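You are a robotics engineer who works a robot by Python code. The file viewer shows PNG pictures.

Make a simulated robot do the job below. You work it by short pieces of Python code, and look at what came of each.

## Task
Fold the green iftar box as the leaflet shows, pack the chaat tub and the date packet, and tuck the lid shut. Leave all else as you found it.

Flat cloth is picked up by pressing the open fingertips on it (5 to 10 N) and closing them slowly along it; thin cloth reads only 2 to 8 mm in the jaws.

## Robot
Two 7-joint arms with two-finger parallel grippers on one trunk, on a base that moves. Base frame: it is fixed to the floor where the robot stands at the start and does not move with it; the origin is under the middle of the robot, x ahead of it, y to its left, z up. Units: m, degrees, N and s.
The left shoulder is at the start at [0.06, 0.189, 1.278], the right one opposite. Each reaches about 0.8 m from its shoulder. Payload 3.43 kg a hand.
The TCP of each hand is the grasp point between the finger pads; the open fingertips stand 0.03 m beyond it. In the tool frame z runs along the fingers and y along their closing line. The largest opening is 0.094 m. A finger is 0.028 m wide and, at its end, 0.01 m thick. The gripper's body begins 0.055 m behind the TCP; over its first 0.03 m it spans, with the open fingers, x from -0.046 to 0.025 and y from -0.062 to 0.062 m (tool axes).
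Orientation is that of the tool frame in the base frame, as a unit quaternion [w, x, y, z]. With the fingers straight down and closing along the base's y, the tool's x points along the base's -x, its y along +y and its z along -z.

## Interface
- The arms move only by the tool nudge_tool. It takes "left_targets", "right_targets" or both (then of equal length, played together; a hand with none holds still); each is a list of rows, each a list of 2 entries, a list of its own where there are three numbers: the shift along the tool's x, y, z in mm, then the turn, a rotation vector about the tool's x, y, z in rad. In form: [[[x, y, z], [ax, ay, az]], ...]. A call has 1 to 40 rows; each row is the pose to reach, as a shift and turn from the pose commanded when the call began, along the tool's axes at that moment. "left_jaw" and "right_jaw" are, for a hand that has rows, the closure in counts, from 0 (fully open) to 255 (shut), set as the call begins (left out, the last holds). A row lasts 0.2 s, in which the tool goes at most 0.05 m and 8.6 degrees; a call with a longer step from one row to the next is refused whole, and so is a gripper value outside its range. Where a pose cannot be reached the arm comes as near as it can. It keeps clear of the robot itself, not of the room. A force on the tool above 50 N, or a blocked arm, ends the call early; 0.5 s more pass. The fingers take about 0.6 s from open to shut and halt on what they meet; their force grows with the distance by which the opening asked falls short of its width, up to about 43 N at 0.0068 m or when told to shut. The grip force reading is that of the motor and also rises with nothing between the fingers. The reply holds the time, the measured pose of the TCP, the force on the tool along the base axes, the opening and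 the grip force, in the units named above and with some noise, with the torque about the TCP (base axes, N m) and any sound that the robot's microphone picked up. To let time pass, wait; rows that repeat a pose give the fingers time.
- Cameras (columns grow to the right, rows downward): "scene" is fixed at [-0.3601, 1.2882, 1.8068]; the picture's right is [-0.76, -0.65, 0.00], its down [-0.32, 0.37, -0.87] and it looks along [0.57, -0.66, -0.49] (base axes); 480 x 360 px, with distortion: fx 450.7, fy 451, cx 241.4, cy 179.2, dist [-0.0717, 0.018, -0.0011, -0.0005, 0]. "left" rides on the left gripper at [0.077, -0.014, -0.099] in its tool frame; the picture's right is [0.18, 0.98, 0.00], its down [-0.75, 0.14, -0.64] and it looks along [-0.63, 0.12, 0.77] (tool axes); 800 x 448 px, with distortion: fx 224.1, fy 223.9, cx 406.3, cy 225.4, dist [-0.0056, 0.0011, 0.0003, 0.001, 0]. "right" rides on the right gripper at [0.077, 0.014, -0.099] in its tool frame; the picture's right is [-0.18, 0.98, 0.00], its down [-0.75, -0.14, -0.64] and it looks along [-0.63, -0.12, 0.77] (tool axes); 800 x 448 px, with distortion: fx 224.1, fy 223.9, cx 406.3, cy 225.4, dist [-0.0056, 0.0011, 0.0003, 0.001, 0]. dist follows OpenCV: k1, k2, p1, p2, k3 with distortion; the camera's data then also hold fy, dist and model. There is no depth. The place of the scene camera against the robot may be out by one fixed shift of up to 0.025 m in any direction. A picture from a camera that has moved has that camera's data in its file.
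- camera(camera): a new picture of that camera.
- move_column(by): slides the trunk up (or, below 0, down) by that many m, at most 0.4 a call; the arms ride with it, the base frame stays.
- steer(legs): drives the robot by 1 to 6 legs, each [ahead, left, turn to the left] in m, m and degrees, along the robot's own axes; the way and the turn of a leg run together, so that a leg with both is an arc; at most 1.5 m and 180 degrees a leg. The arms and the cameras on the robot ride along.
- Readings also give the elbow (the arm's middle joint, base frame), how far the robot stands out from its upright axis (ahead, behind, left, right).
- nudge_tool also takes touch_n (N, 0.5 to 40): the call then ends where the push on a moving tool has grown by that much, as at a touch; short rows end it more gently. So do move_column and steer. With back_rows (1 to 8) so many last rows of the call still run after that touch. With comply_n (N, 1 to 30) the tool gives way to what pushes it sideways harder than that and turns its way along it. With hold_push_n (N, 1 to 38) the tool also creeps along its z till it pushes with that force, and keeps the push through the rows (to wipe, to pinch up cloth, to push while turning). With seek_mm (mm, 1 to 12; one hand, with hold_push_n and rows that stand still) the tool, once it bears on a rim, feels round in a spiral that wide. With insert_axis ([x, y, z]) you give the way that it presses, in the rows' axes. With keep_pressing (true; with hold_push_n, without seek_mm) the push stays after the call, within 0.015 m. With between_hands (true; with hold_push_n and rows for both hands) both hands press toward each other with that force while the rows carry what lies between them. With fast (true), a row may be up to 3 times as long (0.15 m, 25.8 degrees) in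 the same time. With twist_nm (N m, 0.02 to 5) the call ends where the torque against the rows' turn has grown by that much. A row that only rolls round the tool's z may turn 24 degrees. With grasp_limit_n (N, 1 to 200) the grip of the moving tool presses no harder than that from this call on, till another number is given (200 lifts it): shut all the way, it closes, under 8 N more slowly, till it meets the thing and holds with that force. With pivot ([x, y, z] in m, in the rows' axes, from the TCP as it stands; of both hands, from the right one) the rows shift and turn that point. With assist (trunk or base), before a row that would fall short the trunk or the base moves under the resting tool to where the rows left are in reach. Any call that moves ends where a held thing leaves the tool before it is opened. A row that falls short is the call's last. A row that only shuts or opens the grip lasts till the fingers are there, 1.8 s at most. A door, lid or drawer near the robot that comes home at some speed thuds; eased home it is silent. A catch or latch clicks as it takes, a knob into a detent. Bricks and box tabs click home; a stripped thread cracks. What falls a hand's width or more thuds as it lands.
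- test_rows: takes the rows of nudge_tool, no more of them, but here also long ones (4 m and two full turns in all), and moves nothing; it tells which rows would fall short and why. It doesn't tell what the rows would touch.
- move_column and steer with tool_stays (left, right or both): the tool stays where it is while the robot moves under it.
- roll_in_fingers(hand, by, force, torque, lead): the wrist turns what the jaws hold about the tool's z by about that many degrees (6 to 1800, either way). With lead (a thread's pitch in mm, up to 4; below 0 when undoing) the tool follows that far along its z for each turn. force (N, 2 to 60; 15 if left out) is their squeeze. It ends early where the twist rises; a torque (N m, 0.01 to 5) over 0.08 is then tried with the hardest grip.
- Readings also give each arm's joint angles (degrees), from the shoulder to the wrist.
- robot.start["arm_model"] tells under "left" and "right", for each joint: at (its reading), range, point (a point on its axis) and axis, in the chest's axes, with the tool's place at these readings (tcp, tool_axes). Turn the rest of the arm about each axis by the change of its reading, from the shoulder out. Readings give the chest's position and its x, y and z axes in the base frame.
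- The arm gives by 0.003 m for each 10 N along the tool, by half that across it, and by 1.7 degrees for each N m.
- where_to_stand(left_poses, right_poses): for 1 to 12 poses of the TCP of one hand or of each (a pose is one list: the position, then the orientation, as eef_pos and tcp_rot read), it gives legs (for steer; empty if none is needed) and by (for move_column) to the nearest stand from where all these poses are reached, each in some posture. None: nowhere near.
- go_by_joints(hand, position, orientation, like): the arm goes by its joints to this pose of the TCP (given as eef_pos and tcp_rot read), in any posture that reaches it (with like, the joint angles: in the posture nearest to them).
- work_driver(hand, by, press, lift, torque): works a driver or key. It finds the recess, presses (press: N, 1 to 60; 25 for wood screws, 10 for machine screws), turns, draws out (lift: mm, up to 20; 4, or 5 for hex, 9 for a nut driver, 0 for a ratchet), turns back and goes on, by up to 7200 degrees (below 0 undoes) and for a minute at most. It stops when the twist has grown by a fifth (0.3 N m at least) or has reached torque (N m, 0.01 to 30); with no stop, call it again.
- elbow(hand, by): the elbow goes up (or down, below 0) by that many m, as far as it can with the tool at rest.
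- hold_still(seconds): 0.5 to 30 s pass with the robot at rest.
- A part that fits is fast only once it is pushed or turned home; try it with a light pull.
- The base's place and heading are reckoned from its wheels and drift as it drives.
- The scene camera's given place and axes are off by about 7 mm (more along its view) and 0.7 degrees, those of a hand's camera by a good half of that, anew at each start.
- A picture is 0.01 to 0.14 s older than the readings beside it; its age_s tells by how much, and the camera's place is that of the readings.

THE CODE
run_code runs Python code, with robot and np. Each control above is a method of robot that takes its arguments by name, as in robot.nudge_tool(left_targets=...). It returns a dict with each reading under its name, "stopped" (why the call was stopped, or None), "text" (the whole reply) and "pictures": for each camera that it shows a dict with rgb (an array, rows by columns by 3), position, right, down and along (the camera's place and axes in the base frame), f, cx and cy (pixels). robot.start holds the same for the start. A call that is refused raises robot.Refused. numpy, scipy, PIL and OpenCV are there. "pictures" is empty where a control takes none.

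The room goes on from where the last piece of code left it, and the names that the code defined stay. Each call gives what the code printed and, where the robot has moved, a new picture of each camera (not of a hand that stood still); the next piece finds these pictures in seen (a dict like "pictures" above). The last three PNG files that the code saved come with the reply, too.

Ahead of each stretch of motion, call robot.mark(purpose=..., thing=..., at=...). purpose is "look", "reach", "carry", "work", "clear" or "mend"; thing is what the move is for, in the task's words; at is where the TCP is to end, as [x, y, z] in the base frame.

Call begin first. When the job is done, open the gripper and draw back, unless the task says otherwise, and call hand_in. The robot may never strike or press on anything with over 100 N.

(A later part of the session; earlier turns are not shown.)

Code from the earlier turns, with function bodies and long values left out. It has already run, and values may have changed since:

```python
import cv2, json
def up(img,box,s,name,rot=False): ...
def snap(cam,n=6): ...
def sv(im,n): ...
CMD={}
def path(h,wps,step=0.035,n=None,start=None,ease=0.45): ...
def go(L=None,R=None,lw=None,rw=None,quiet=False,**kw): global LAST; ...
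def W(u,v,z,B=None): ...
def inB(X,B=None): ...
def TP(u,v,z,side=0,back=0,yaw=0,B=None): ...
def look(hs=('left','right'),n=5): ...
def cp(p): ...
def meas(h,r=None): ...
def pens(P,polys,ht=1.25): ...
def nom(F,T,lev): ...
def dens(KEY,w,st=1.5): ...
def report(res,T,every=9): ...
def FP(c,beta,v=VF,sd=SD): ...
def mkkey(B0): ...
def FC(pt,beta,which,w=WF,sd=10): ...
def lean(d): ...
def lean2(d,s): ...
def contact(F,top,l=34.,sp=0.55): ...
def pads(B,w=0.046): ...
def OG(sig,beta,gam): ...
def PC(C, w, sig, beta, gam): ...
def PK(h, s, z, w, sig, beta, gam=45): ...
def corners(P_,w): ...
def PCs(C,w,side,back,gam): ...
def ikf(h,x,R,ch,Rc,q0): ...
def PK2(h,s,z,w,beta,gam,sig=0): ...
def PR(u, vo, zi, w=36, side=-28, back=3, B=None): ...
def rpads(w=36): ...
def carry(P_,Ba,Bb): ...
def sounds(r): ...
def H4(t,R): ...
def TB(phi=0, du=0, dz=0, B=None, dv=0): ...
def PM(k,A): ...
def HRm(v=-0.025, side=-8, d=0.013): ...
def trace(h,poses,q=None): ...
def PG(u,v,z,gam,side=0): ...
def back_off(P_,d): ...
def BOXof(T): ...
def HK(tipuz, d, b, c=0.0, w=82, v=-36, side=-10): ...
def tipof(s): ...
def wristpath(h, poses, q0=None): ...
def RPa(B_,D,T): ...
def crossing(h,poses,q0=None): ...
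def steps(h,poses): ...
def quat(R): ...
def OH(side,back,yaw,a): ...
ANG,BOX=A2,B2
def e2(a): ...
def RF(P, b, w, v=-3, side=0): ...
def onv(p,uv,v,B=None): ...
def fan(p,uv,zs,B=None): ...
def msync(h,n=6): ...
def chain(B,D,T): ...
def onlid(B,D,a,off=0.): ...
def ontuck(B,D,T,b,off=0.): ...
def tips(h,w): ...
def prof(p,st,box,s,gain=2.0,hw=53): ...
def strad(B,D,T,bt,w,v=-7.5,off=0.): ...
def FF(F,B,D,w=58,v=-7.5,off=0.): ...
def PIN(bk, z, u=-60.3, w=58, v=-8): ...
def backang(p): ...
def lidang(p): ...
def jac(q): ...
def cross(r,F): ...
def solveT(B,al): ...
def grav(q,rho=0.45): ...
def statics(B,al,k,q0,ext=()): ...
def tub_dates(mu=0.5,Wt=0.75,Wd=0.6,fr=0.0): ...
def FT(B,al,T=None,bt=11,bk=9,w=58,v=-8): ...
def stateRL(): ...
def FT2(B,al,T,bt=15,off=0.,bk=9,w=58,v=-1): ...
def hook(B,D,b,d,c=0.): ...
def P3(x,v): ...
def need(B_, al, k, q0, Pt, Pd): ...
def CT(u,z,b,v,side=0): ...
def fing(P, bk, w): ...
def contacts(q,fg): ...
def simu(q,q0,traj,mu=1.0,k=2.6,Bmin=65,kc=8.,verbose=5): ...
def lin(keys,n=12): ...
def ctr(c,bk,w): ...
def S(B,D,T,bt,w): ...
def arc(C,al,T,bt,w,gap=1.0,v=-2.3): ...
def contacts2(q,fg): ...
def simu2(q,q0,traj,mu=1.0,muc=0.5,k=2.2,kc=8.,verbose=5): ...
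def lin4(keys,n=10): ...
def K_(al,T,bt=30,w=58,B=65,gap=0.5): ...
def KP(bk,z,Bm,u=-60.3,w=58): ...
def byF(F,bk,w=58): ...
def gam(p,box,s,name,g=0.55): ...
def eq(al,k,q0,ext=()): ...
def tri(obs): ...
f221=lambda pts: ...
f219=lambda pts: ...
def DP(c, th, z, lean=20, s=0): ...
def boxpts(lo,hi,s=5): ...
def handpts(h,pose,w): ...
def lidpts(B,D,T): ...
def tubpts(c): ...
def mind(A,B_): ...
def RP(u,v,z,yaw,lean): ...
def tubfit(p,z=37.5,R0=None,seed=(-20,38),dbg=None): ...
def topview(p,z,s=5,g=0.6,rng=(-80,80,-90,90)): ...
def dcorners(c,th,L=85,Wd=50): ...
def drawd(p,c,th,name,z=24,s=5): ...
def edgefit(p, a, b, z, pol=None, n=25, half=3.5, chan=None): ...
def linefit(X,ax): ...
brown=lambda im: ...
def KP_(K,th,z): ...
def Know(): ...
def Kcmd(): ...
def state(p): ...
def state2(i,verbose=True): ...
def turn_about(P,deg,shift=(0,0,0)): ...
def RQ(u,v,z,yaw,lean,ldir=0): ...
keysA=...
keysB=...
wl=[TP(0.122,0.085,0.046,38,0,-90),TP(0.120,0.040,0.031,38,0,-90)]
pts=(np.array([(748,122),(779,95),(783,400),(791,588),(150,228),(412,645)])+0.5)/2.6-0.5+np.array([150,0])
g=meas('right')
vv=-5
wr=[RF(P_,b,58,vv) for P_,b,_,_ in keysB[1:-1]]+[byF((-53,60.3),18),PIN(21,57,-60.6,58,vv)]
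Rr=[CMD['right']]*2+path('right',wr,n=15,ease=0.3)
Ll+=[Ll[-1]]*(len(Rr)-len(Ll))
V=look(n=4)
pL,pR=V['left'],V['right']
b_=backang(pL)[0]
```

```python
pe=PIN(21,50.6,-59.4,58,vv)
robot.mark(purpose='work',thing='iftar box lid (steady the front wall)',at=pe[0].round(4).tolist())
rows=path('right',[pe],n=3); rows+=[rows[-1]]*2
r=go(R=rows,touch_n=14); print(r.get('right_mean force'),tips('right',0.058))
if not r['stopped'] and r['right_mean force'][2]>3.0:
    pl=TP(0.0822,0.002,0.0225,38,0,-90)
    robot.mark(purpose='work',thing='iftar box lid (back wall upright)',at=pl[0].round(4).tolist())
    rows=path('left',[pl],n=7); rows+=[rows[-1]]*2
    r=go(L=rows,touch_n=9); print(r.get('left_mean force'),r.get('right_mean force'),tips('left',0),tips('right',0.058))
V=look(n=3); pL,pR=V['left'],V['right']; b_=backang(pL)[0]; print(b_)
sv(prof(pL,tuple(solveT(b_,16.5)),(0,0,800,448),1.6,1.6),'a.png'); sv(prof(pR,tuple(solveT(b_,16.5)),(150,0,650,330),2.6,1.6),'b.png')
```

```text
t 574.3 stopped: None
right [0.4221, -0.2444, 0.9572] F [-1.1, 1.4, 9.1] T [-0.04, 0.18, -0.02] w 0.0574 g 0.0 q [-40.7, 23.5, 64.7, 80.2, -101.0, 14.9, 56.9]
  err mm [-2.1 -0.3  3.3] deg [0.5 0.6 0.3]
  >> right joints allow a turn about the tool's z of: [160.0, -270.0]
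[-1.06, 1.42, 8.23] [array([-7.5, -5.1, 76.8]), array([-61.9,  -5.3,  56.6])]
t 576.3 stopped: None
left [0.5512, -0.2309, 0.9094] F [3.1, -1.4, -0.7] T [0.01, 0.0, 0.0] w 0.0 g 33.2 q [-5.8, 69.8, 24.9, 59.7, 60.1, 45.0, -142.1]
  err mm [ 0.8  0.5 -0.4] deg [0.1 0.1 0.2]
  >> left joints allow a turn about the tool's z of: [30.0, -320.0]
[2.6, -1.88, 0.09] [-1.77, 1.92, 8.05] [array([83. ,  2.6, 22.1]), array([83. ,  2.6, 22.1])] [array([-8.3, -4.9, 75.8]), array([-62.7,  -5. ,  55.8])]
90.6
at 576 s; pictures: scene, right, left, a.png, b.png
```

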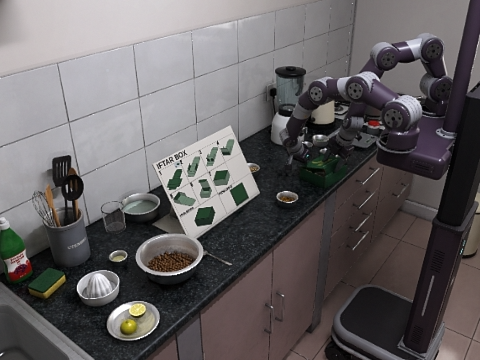

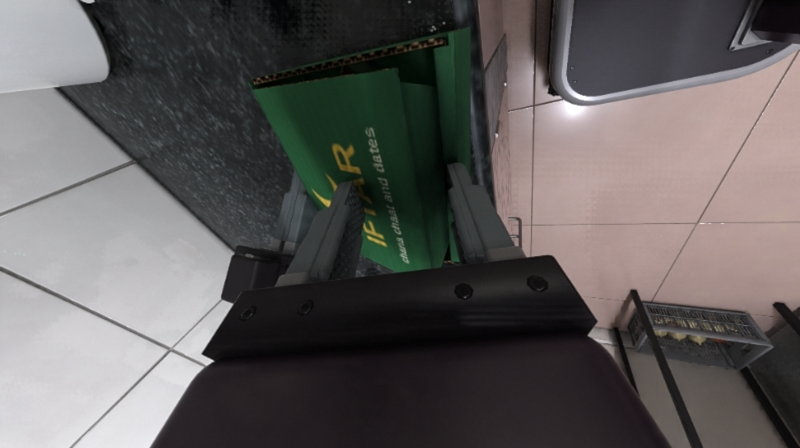

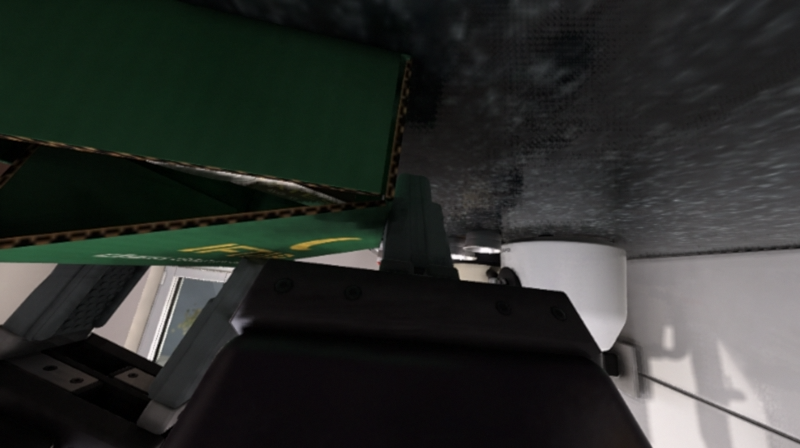

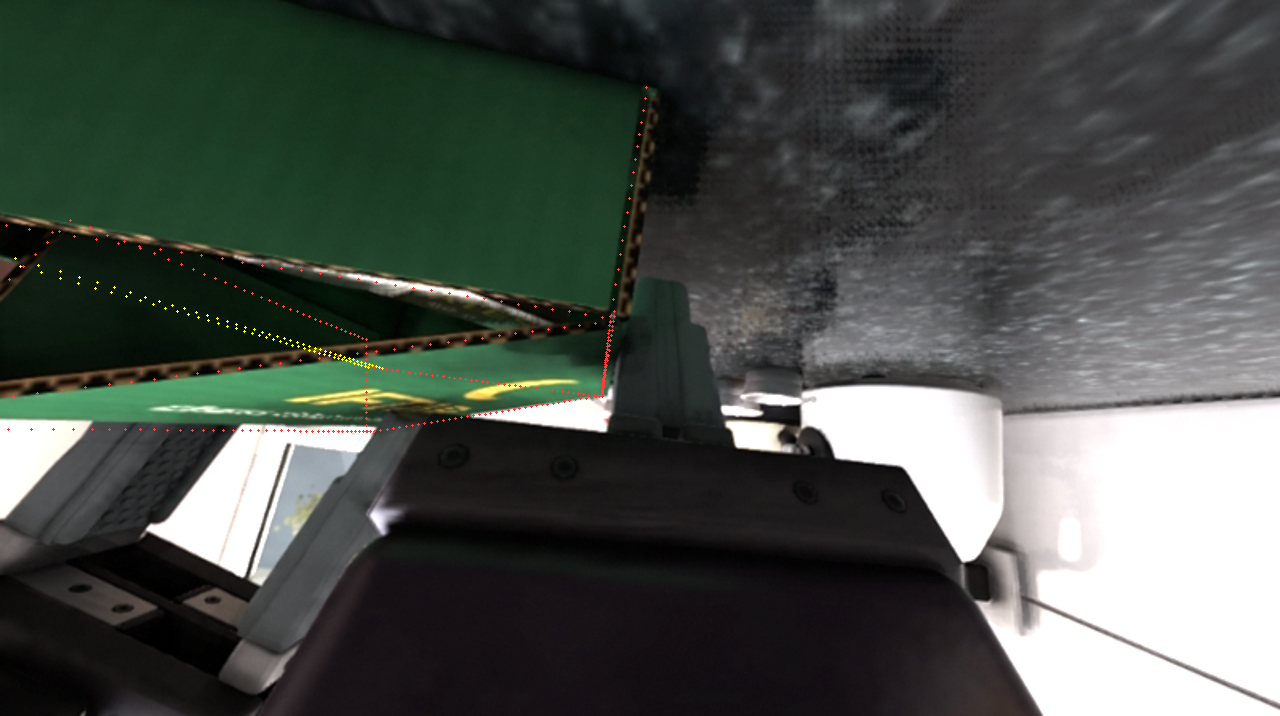

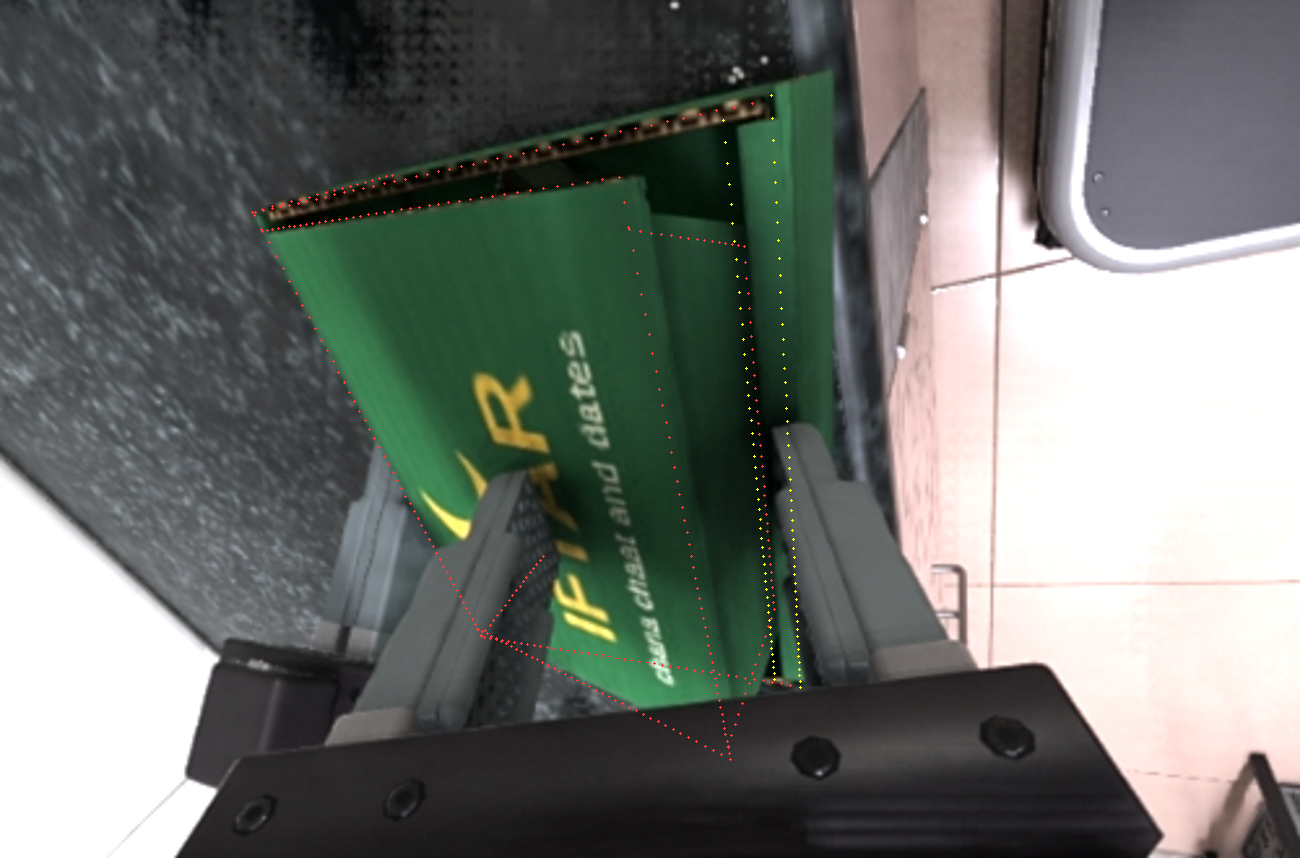

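```python
wp=[PIN(14,51.7,-59.6,58,vv),PIN(6,52.6,-59.8,58,vv),PIN(-1.5,52.4,-60.0,58,vv)]
robot.mark(purpose='work',thing='iftar box lid (press the tuck home)',at=wp[-1][0].round(4).tolist())
rows=path('right',wp,n=15,ease=0.2); rows+=[rows[-1]]*2; print(steps('right',rows))
r=go(R=rows,touch_n=18); print(r.get('left_mean force'),r.get('right_mean force'),tips('left',0),tips('right',0.058))
V=look(n=3); pL,pR=V['left'],V['right']; b_=backang(pL)[0]; print(b_)
sv(prof(pL,(b_,180-b_,90),(0,0,800,448),1.6,1.6),'a.png'); sv(prof(pR,(b_,180-b_,90),(150,0,650,330),2.6,1.6),'b.png')
```

```text
(np.float64(0.001), np.float64(1.6))
t 579.6 stopped: stopped in row 14 (right hand): the force on the tool changed by as much as was asked; the commanded pose now lies on the row's line, as far along as the tool got
right [0.4304, -0.25, 0.9501] F [-1.7, -0.4, 3.2] T [-0.04, 0.11, 0.01] w 0.0576 g 0.8 q [-32.4, 66.5, -11.8, 119.1, -25.6, 4.1, -24.8]
  err mm [-6.5 -2.6  5.9] deg [-0.2 -4.5 -0.3]
  >> right joints allow a turn about the tool's z of: [210.0, -160.0]
  >> stopped in row 14 (right hand): the force on the tool changed by as much as was asked; the commanded pose now lies on the row's line, as far along as the tool got
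None None [array([83.1,  2.1, 23.1]), array([83.1,  2.1, 23.1])] [array([-5.9, -8.2, 59.1]), array([-63.9,  -7.9,  56.1])]
89.6
at 580 s; pictures: scene, right, a.png, b.png
```

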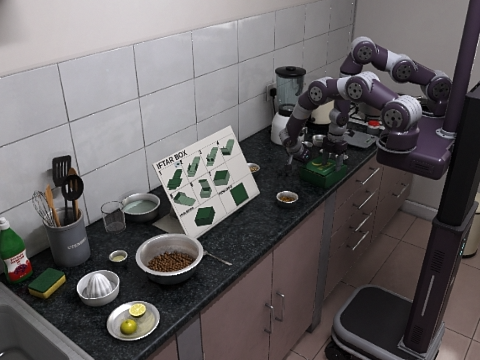

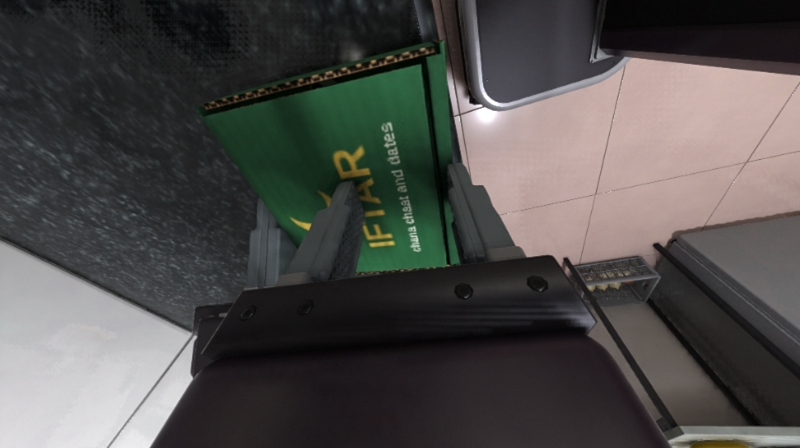

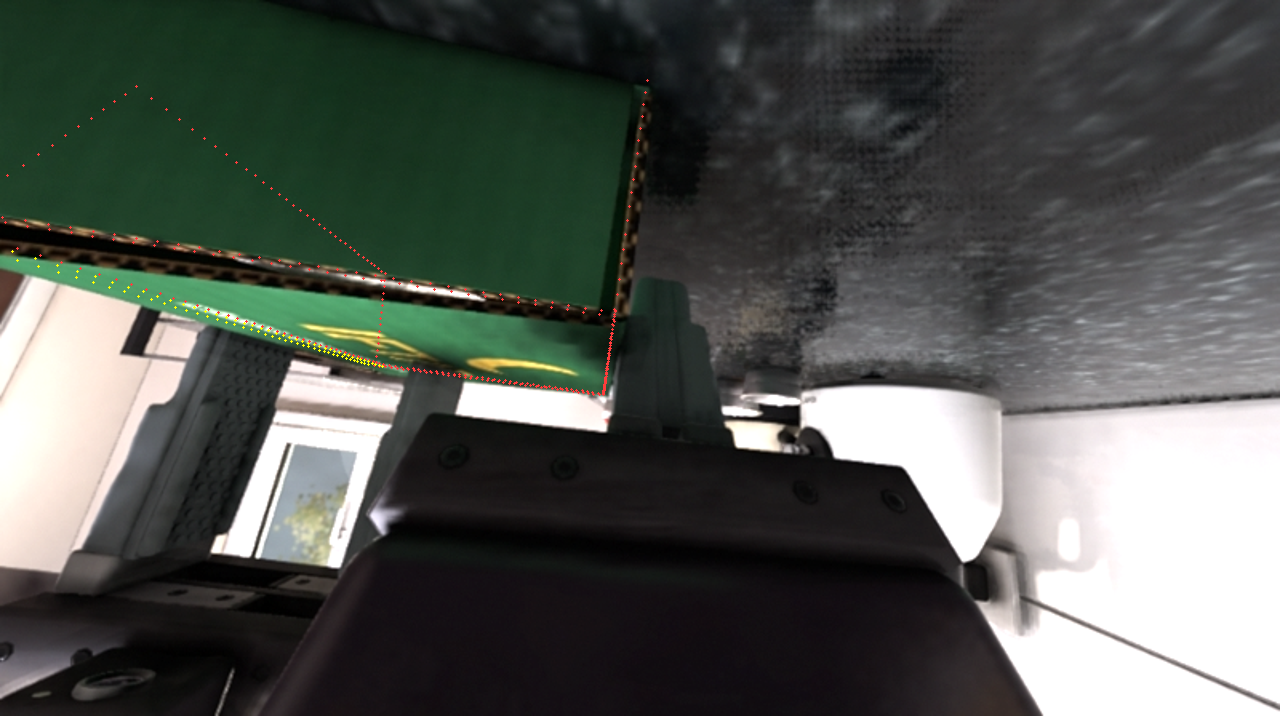

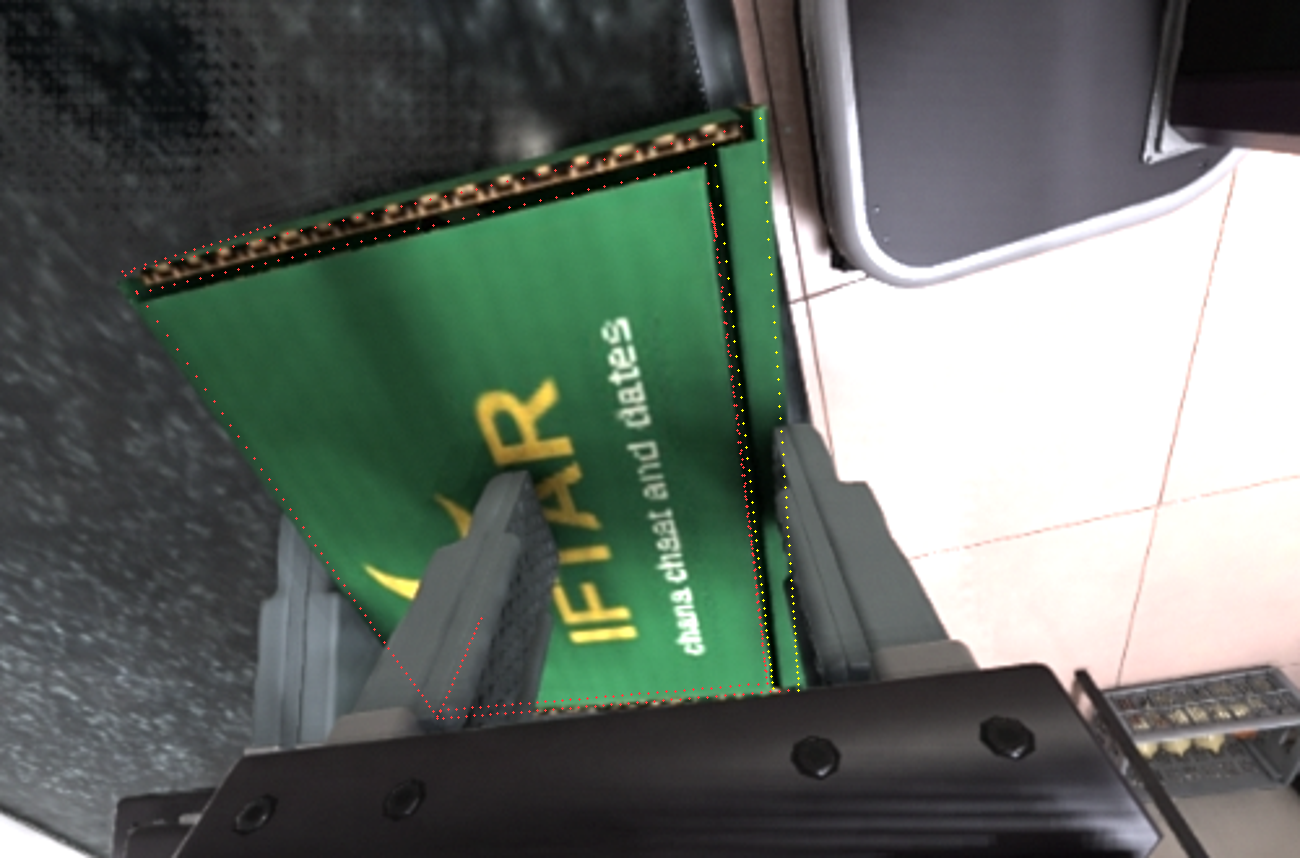

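```python
msync('right'); print(tips('right',0.058))
pe=PIN(-1.5,53.0,-62.2,58,-7.9)
robot.mark(purpose='work',thing='iftar box lid (press the tuck home)',at=pe[0].round(4).tolist())
rows=path('right',[PIN(1,54.5,-62.4,58,-7.9),pe],n=5); rows+=[rows[-1]]*2; print(steps('right',rows))
r=go(R=rows,touch_n=16); print(r.get('left_mean force'),r.get('right_mean force'),tips('left',0),tips('right',0.058))
V=look(n=3); pL,pR=V['left'],V['right']; b_=backang(pL)[0]; print(b_)
sv(prof(pL,(b_,180-b_,90),(0,0,800,448),1.6,1.6),'a.png'); sv(prof(pR,(b_,180-b_,90),(150,0,650,330),2.6,1.6),'b.png')
```

```text
[array([-5.9, -8.2, 59.1]), array([-63.9,  -7.9,  56.1])]
(np.float64(0.002), np.float64(1.1))
t 581.1 stopped: None
right [0.4341, -0.2493, 0.9479] F [-3.8, -1.1, 8.4] T [0.0, 0.34, 0.04] w 0.0579 g 2.5 q [-30.5, 68.4, -12.8, 114.8, 5.8, 11.1, -58.5]
  err mm [-0.5 -0.8  2.3] deg [0.  0.4 0.3]
  >> right joints allow a turn about the tool's z of: [230.0, -120.0]
[1.53, -0.59, -0.52] [-4.64, 0.25, 8.03] [array([82.9,  1.8, 23.2]), array([82.9,  1.8, 23.2])] [array([-4.8, -8.6, 53.6]), array([-62.8,  -8.9,  55.5])]
89.9
at 581 s; pictures: scene, right, a.png, b.png
```

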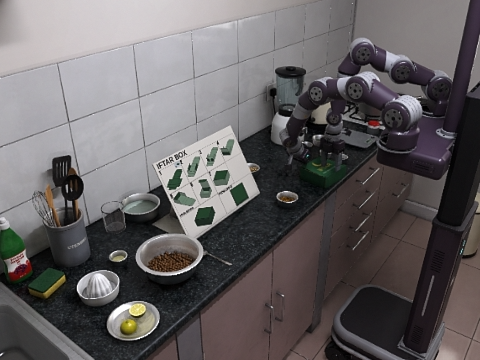

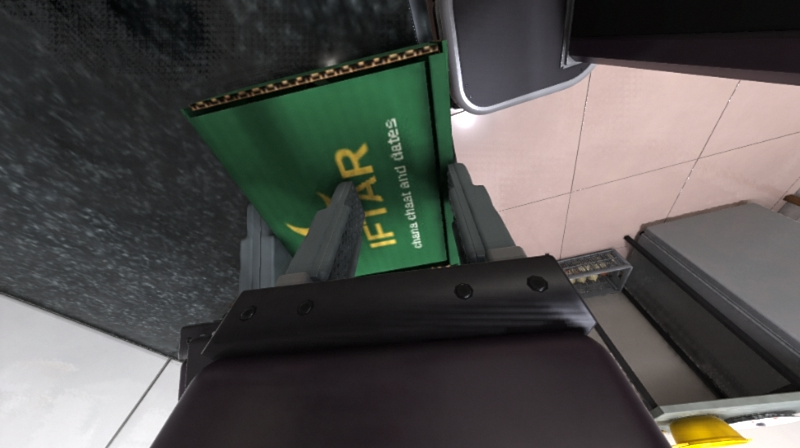

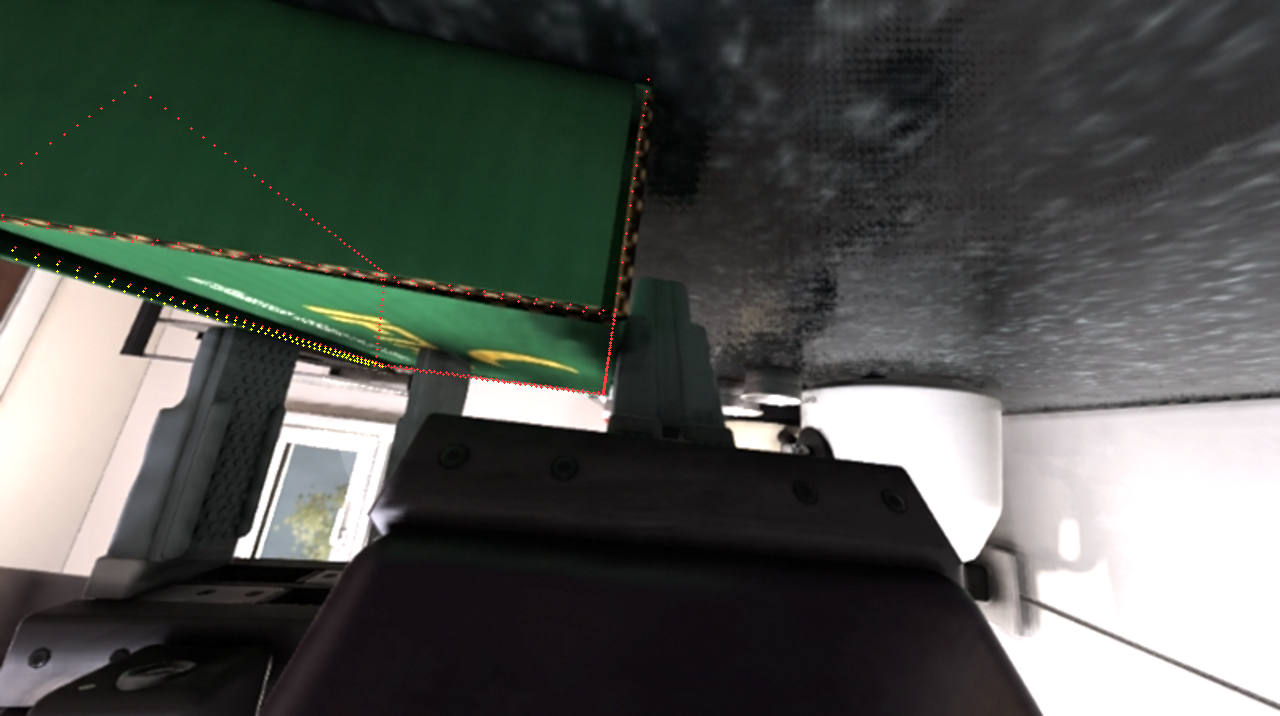

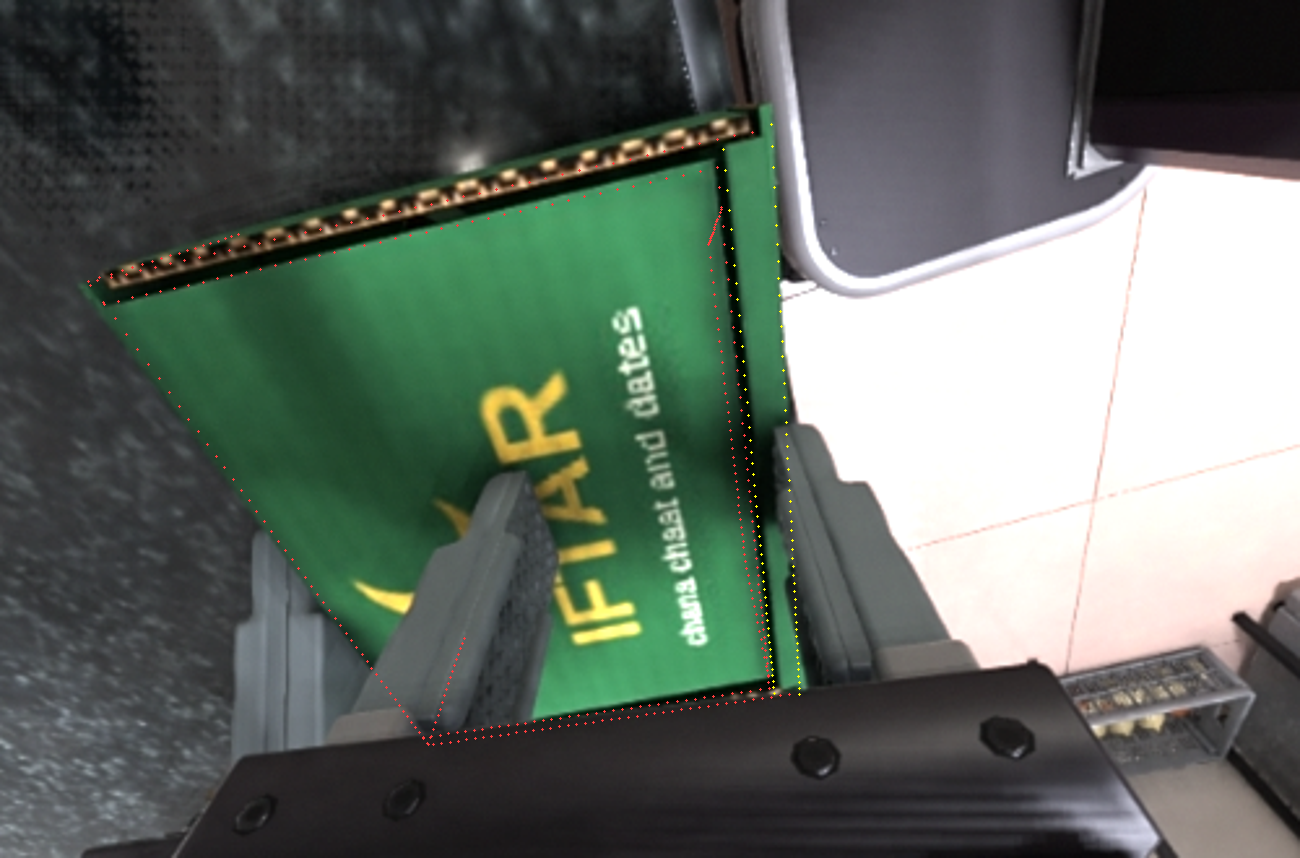

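```python
Rr=[PIN(b,z,-62.6,58,-7.9) for b,z in ((-0.2,53.3),(1.2,53.6),(1.2,53.9),(1.2,54.6),(1.0,58),(0.6,66),(0.2,78),(0,90),(0,98),(0,100))]
Ll=[TP(0.0822+d/1000,0.002,0.0225+max(0,d-16)*0.0002,38,0,-90) for d in (0.2,1.2,3.3,5.8,9.5,15,22,27,30,31)]
print(steps('right',Rr),steps('left',Ll))
robot.mark(purpose='clear',thing='iftar box lid',at=Rr[-1][0].round(4).tolist())
r=go(L=Ll,R=Rr)
V=look(n=3); pL,pR=V['left'],V['right']; b_=backang(pL)[0]
try: print(b_,lidang(pL))
except Exception as e: print(b_,e)
sv(prof(pL,tuple(solveT(b_,-1)),(0,0,800,448),1.6,1.6),'a.png'); sv(prof(pR,tuple(solveT(b_,-1)),(150,0,650,330),2.6,1.6),'b.png')
```

```text
(np.float64(0.012), np.float64(1.4)) (np.float64(0.007), np.float64(0.0))
t 583.4 stopped: None
left [0.5822, -0.2325, 0.9133] F [-0.1, 0.5, 1.2] T [-0.03, 0.02, -0.04] w 0.0 g 33.4 q [-5.8, 76.0, 18.8, 52.6, 54.6, 48.8, -134.2]
right [0.4343, -0.2491, 0.9916] F [-0.3, -0.4, -0.5] T [-0.01, -0.03, -0.01] w 0.0576 g 0.1 q [-31.4, 60.1, -12.9, 120.6, -1.1, 11.7, -50.8]
  err mm [ 0.3  0.7 -1.1] deg [0.  0.3 0.2]
  err mm [ 0.9  0.3 -0.5] deg [ 0.2 -0.5  0.2]
  >> left joints allow a turn about the tool's z of: [40.0, -310.0]
  >> right joints allow a turn about the tool's z of: [220.0, -120.0]
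87.0 (np.float64(-0.04), np.float64(53.5))
at 583 s; pictures: scene, right, left, a.png, b.png
```

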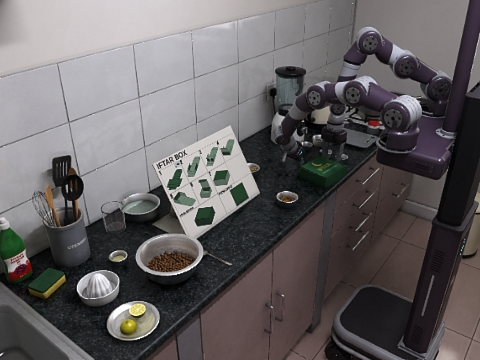

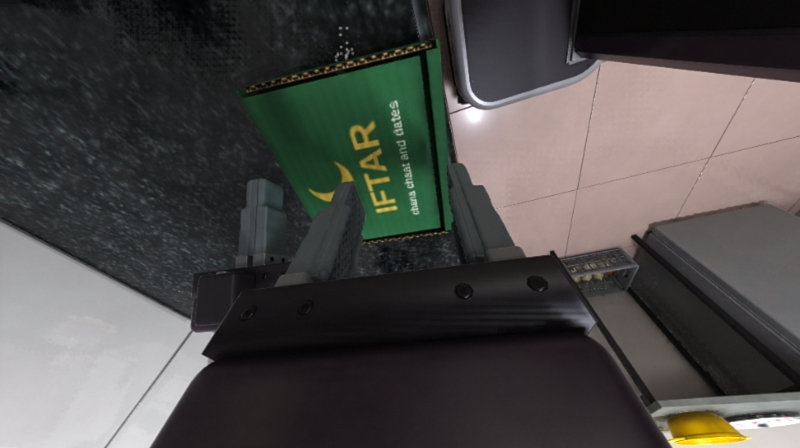

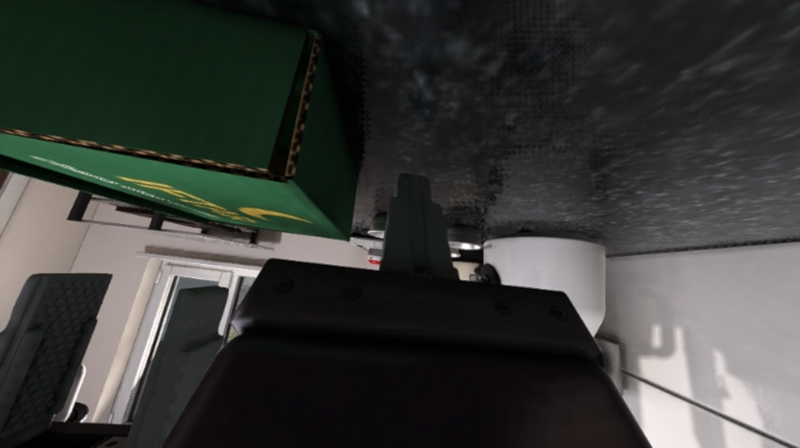

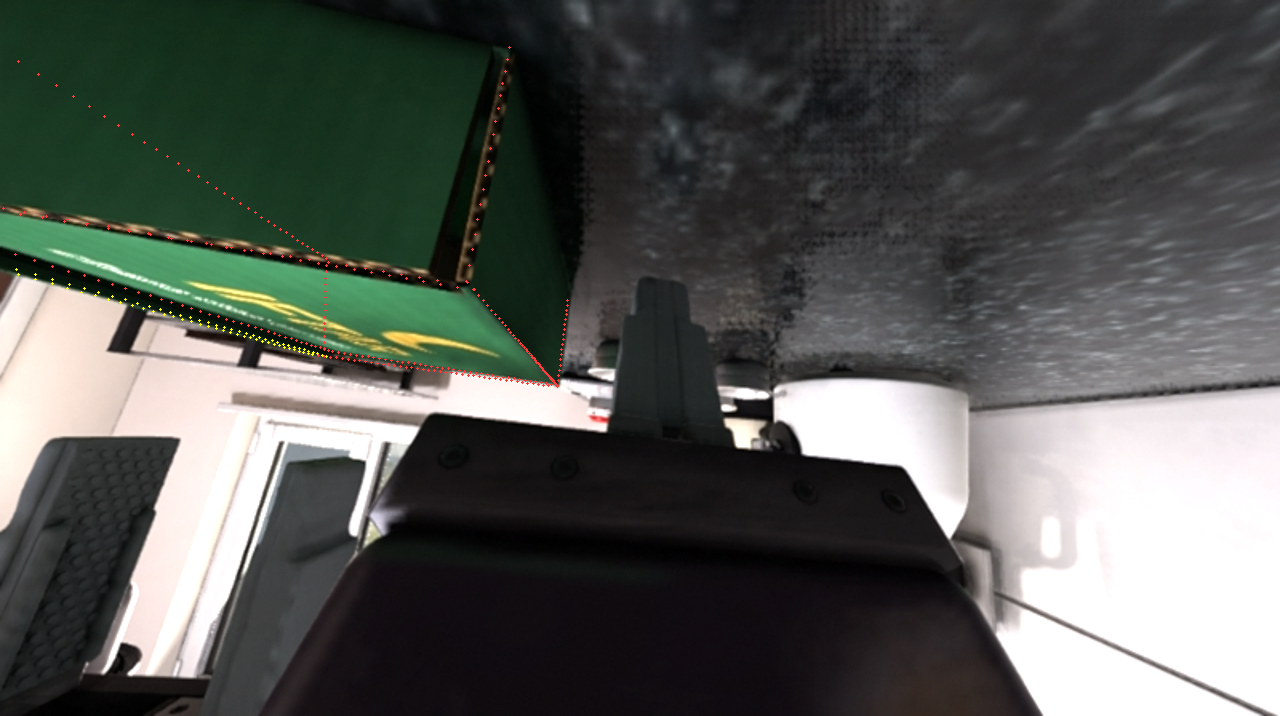

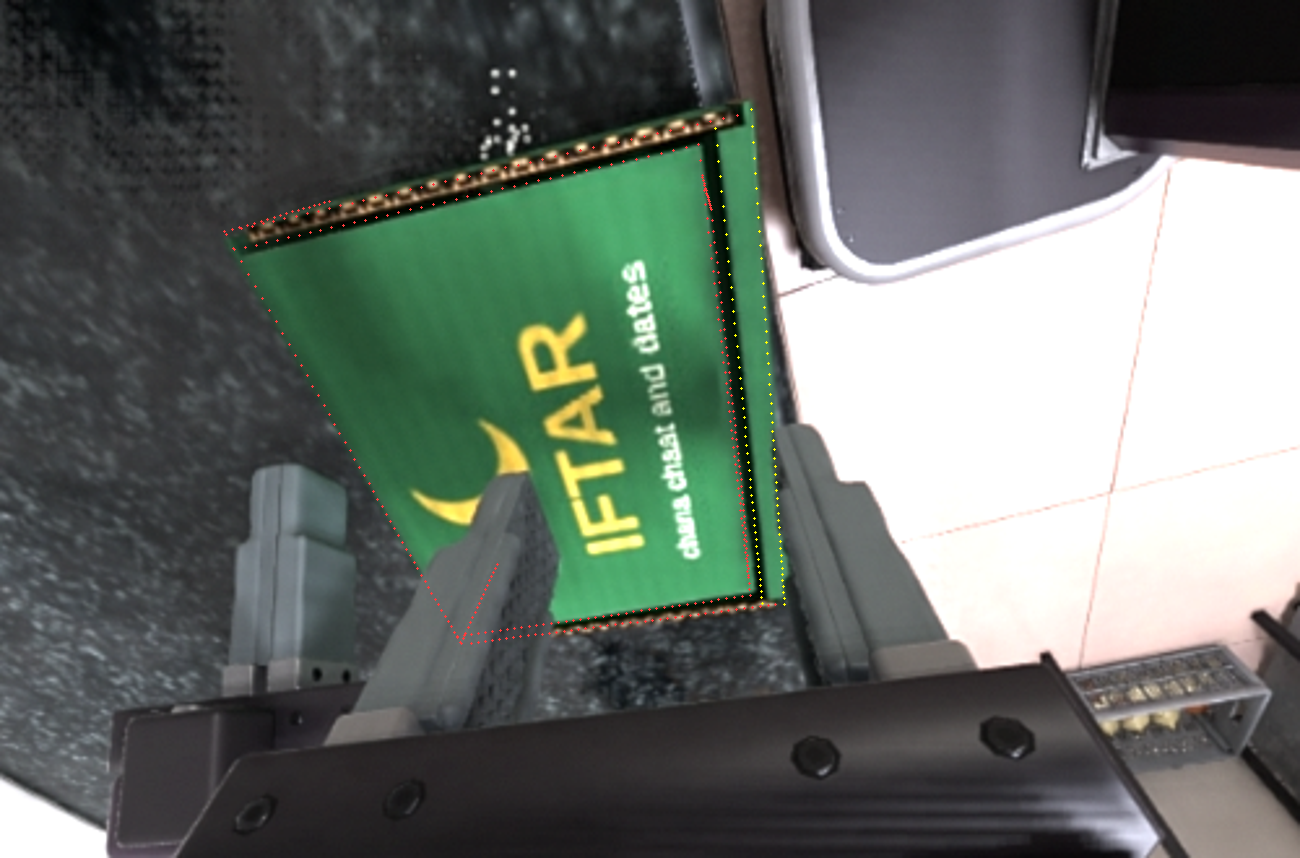

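```python
p0L,p0R=pL,pR
for s_ in (5,15):
    r=robot.hold_still(seconds=s_)
    pL=snap('left',5); pL['hand']='left'; pR=snap('right',5); pR['hand']='right'
    out=[]
    for a,b,bx in ((p0L,pL,(20,145,330,235)),(p0L,pL,(270,30,340,180)),(p0R,pR,(360,90,430,220))):
        A_=a['rgb'].astype(np.float32).mean(2)[bx[1]:bx[3],bx[0]:bx[2]].copy(); B_=b['rgb'].astype(np.float32).mean(2)[bx[1]:bx[3],bx[0]:bx[2]].copy()
        w_=np.eye(2,3,dtype=np.float32); cv2.findTransformECC(A_,B_,w_,cv2.MOTION_TRANSLATION); out.append(w_[:,2].round(2).tolist())
    print(r['clock'],backang(pL),'px shift lid/back/top',out)
up(pL['rgb'],(0,0,500,300),2.4,'a.png')
```

```text
588.4 (np.float64(87.0), 86) px shift lid/back/top [[-0.27000001072883606, 0.3499999940395355], [0.7099999785423279, 0.75], [0.23999999463558197, 0.11999999731779099]]
603.4 (np.float64(87.2), 86) px shift lid/back/top [[-0.2800000011920929, 0.3199999928474426], [0.6600000262260437, 0.7300000190734863], [0.25, 0.10000000149011612]]
at 603 s; pictures: scene, a.png
```

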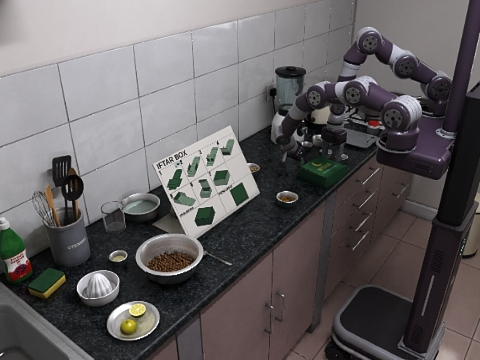

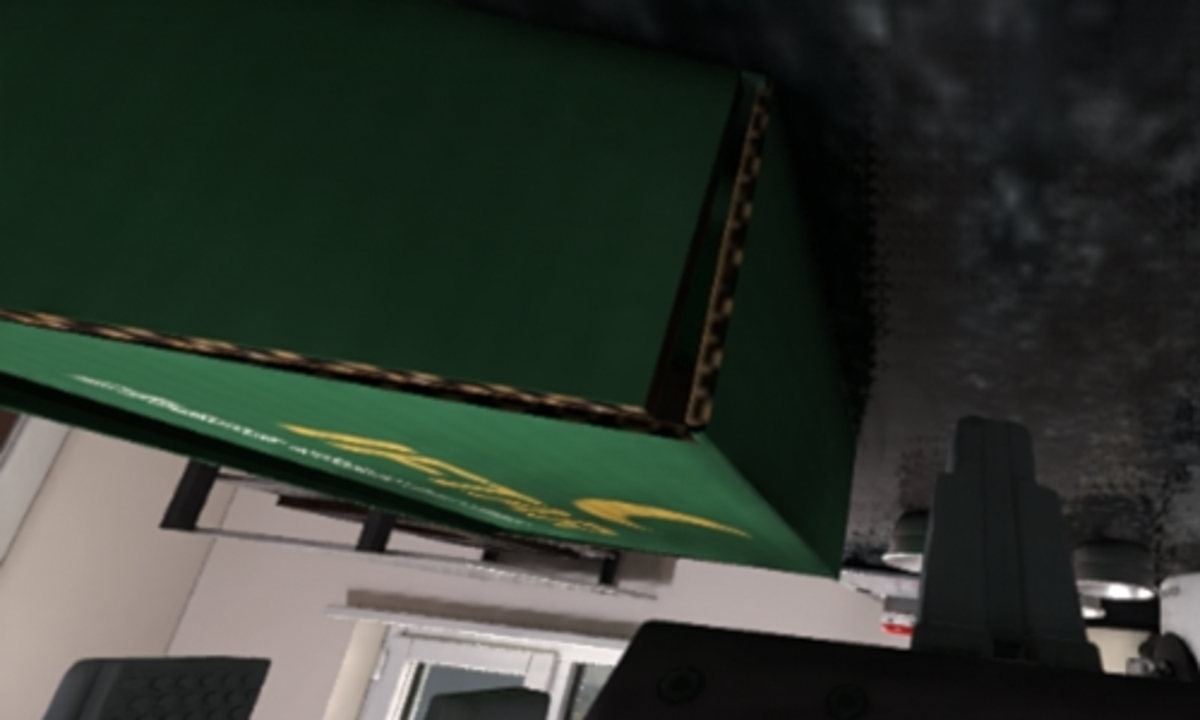

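```python
wl1=[TP(0.122,0.035,0.055,37,0,-90),TP(0.118,0.085,0.105,32,0,-90)]; wr1=[RQ(-42,-20,160,90,-1)]
wl2=[TP(0.090,0.130,0.150,25,0,-90),TP(0.040,0.155,0.190,18,0,-90)]; wr2=[RQ(-62,-45,230,90,-2)]
robot.mark(purpose='clear',thing='iftar box',at=wl2[-1][0].round(4).tolist())
Ll=path('left',wl1,n=4,ease=0.2); Rr=path('right',wr1,n=4,ease=0.2); print(steps('left',Ll),steps('right',Rr))
r=go(L=Ll,R=Rr,rw=0.094,quiet=True); print(r['stopped'])
Ll=path('left',wl2,n=5,ease=0.3); Rr=path('right',wr2,n=5,ease=0.3); print(steps('left',Ll),steps('right',Rr))
r=go(L=Ll,R=Rr,lw=0.094)
V=look(n=5); pL,pR=V['left'],V['right']; pS=snap('scene',8)
up(pS['rgb'],(0,0,480,360),2.5,'a.png'); up(robot.start['pictures']['scene']['rgb'],(0,0,480,360),2.5,'b.png'); gam(pR,(200,0,600,260),3,'c.png',0.7)
```

```text
(np.float64(0.031), np.float64(2.2)) (np.float64(0.017), np.float64(0.3))
None
(np.float64(0.032), np.float64(3.4)) (np.float64(0.018), np.float64(0.2))
t 606.3 stopped: None
left [0.5214, -0.0843, 1.0838] F [-0.2, 0.3, -0.6] T [0.01, -0.01, 0.01] w 0.094 g 0.0 q [5.4, 32.3, 25.2, 88.5, 27.5, 40.9, -124.1]
right [0.4027, -0.2835, 1.1234] F [-1.4, 0.0, -0.4] T [0.0, 0.03, -0.01] w 0.0934 g 0.1 q [-28.5, 36.3, -15.3, 133.6, 1.5, 26.5, -56.1]
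  err mm [-2.  -1.3  1. ] deg [-0.1 -0.2  0.4]
  err mm [ 1.4 -0.2 -0.1] deg [-0.1 -0.7  0.2]
  >> left joints allow a turn about the tool's z of: [50.0, -290.0]
  >> right joints allow a turn about the tool's z of: [230.0, -110.0]
at 606 s; pictures: scene, right, left, a.png, b.png, c.png
```

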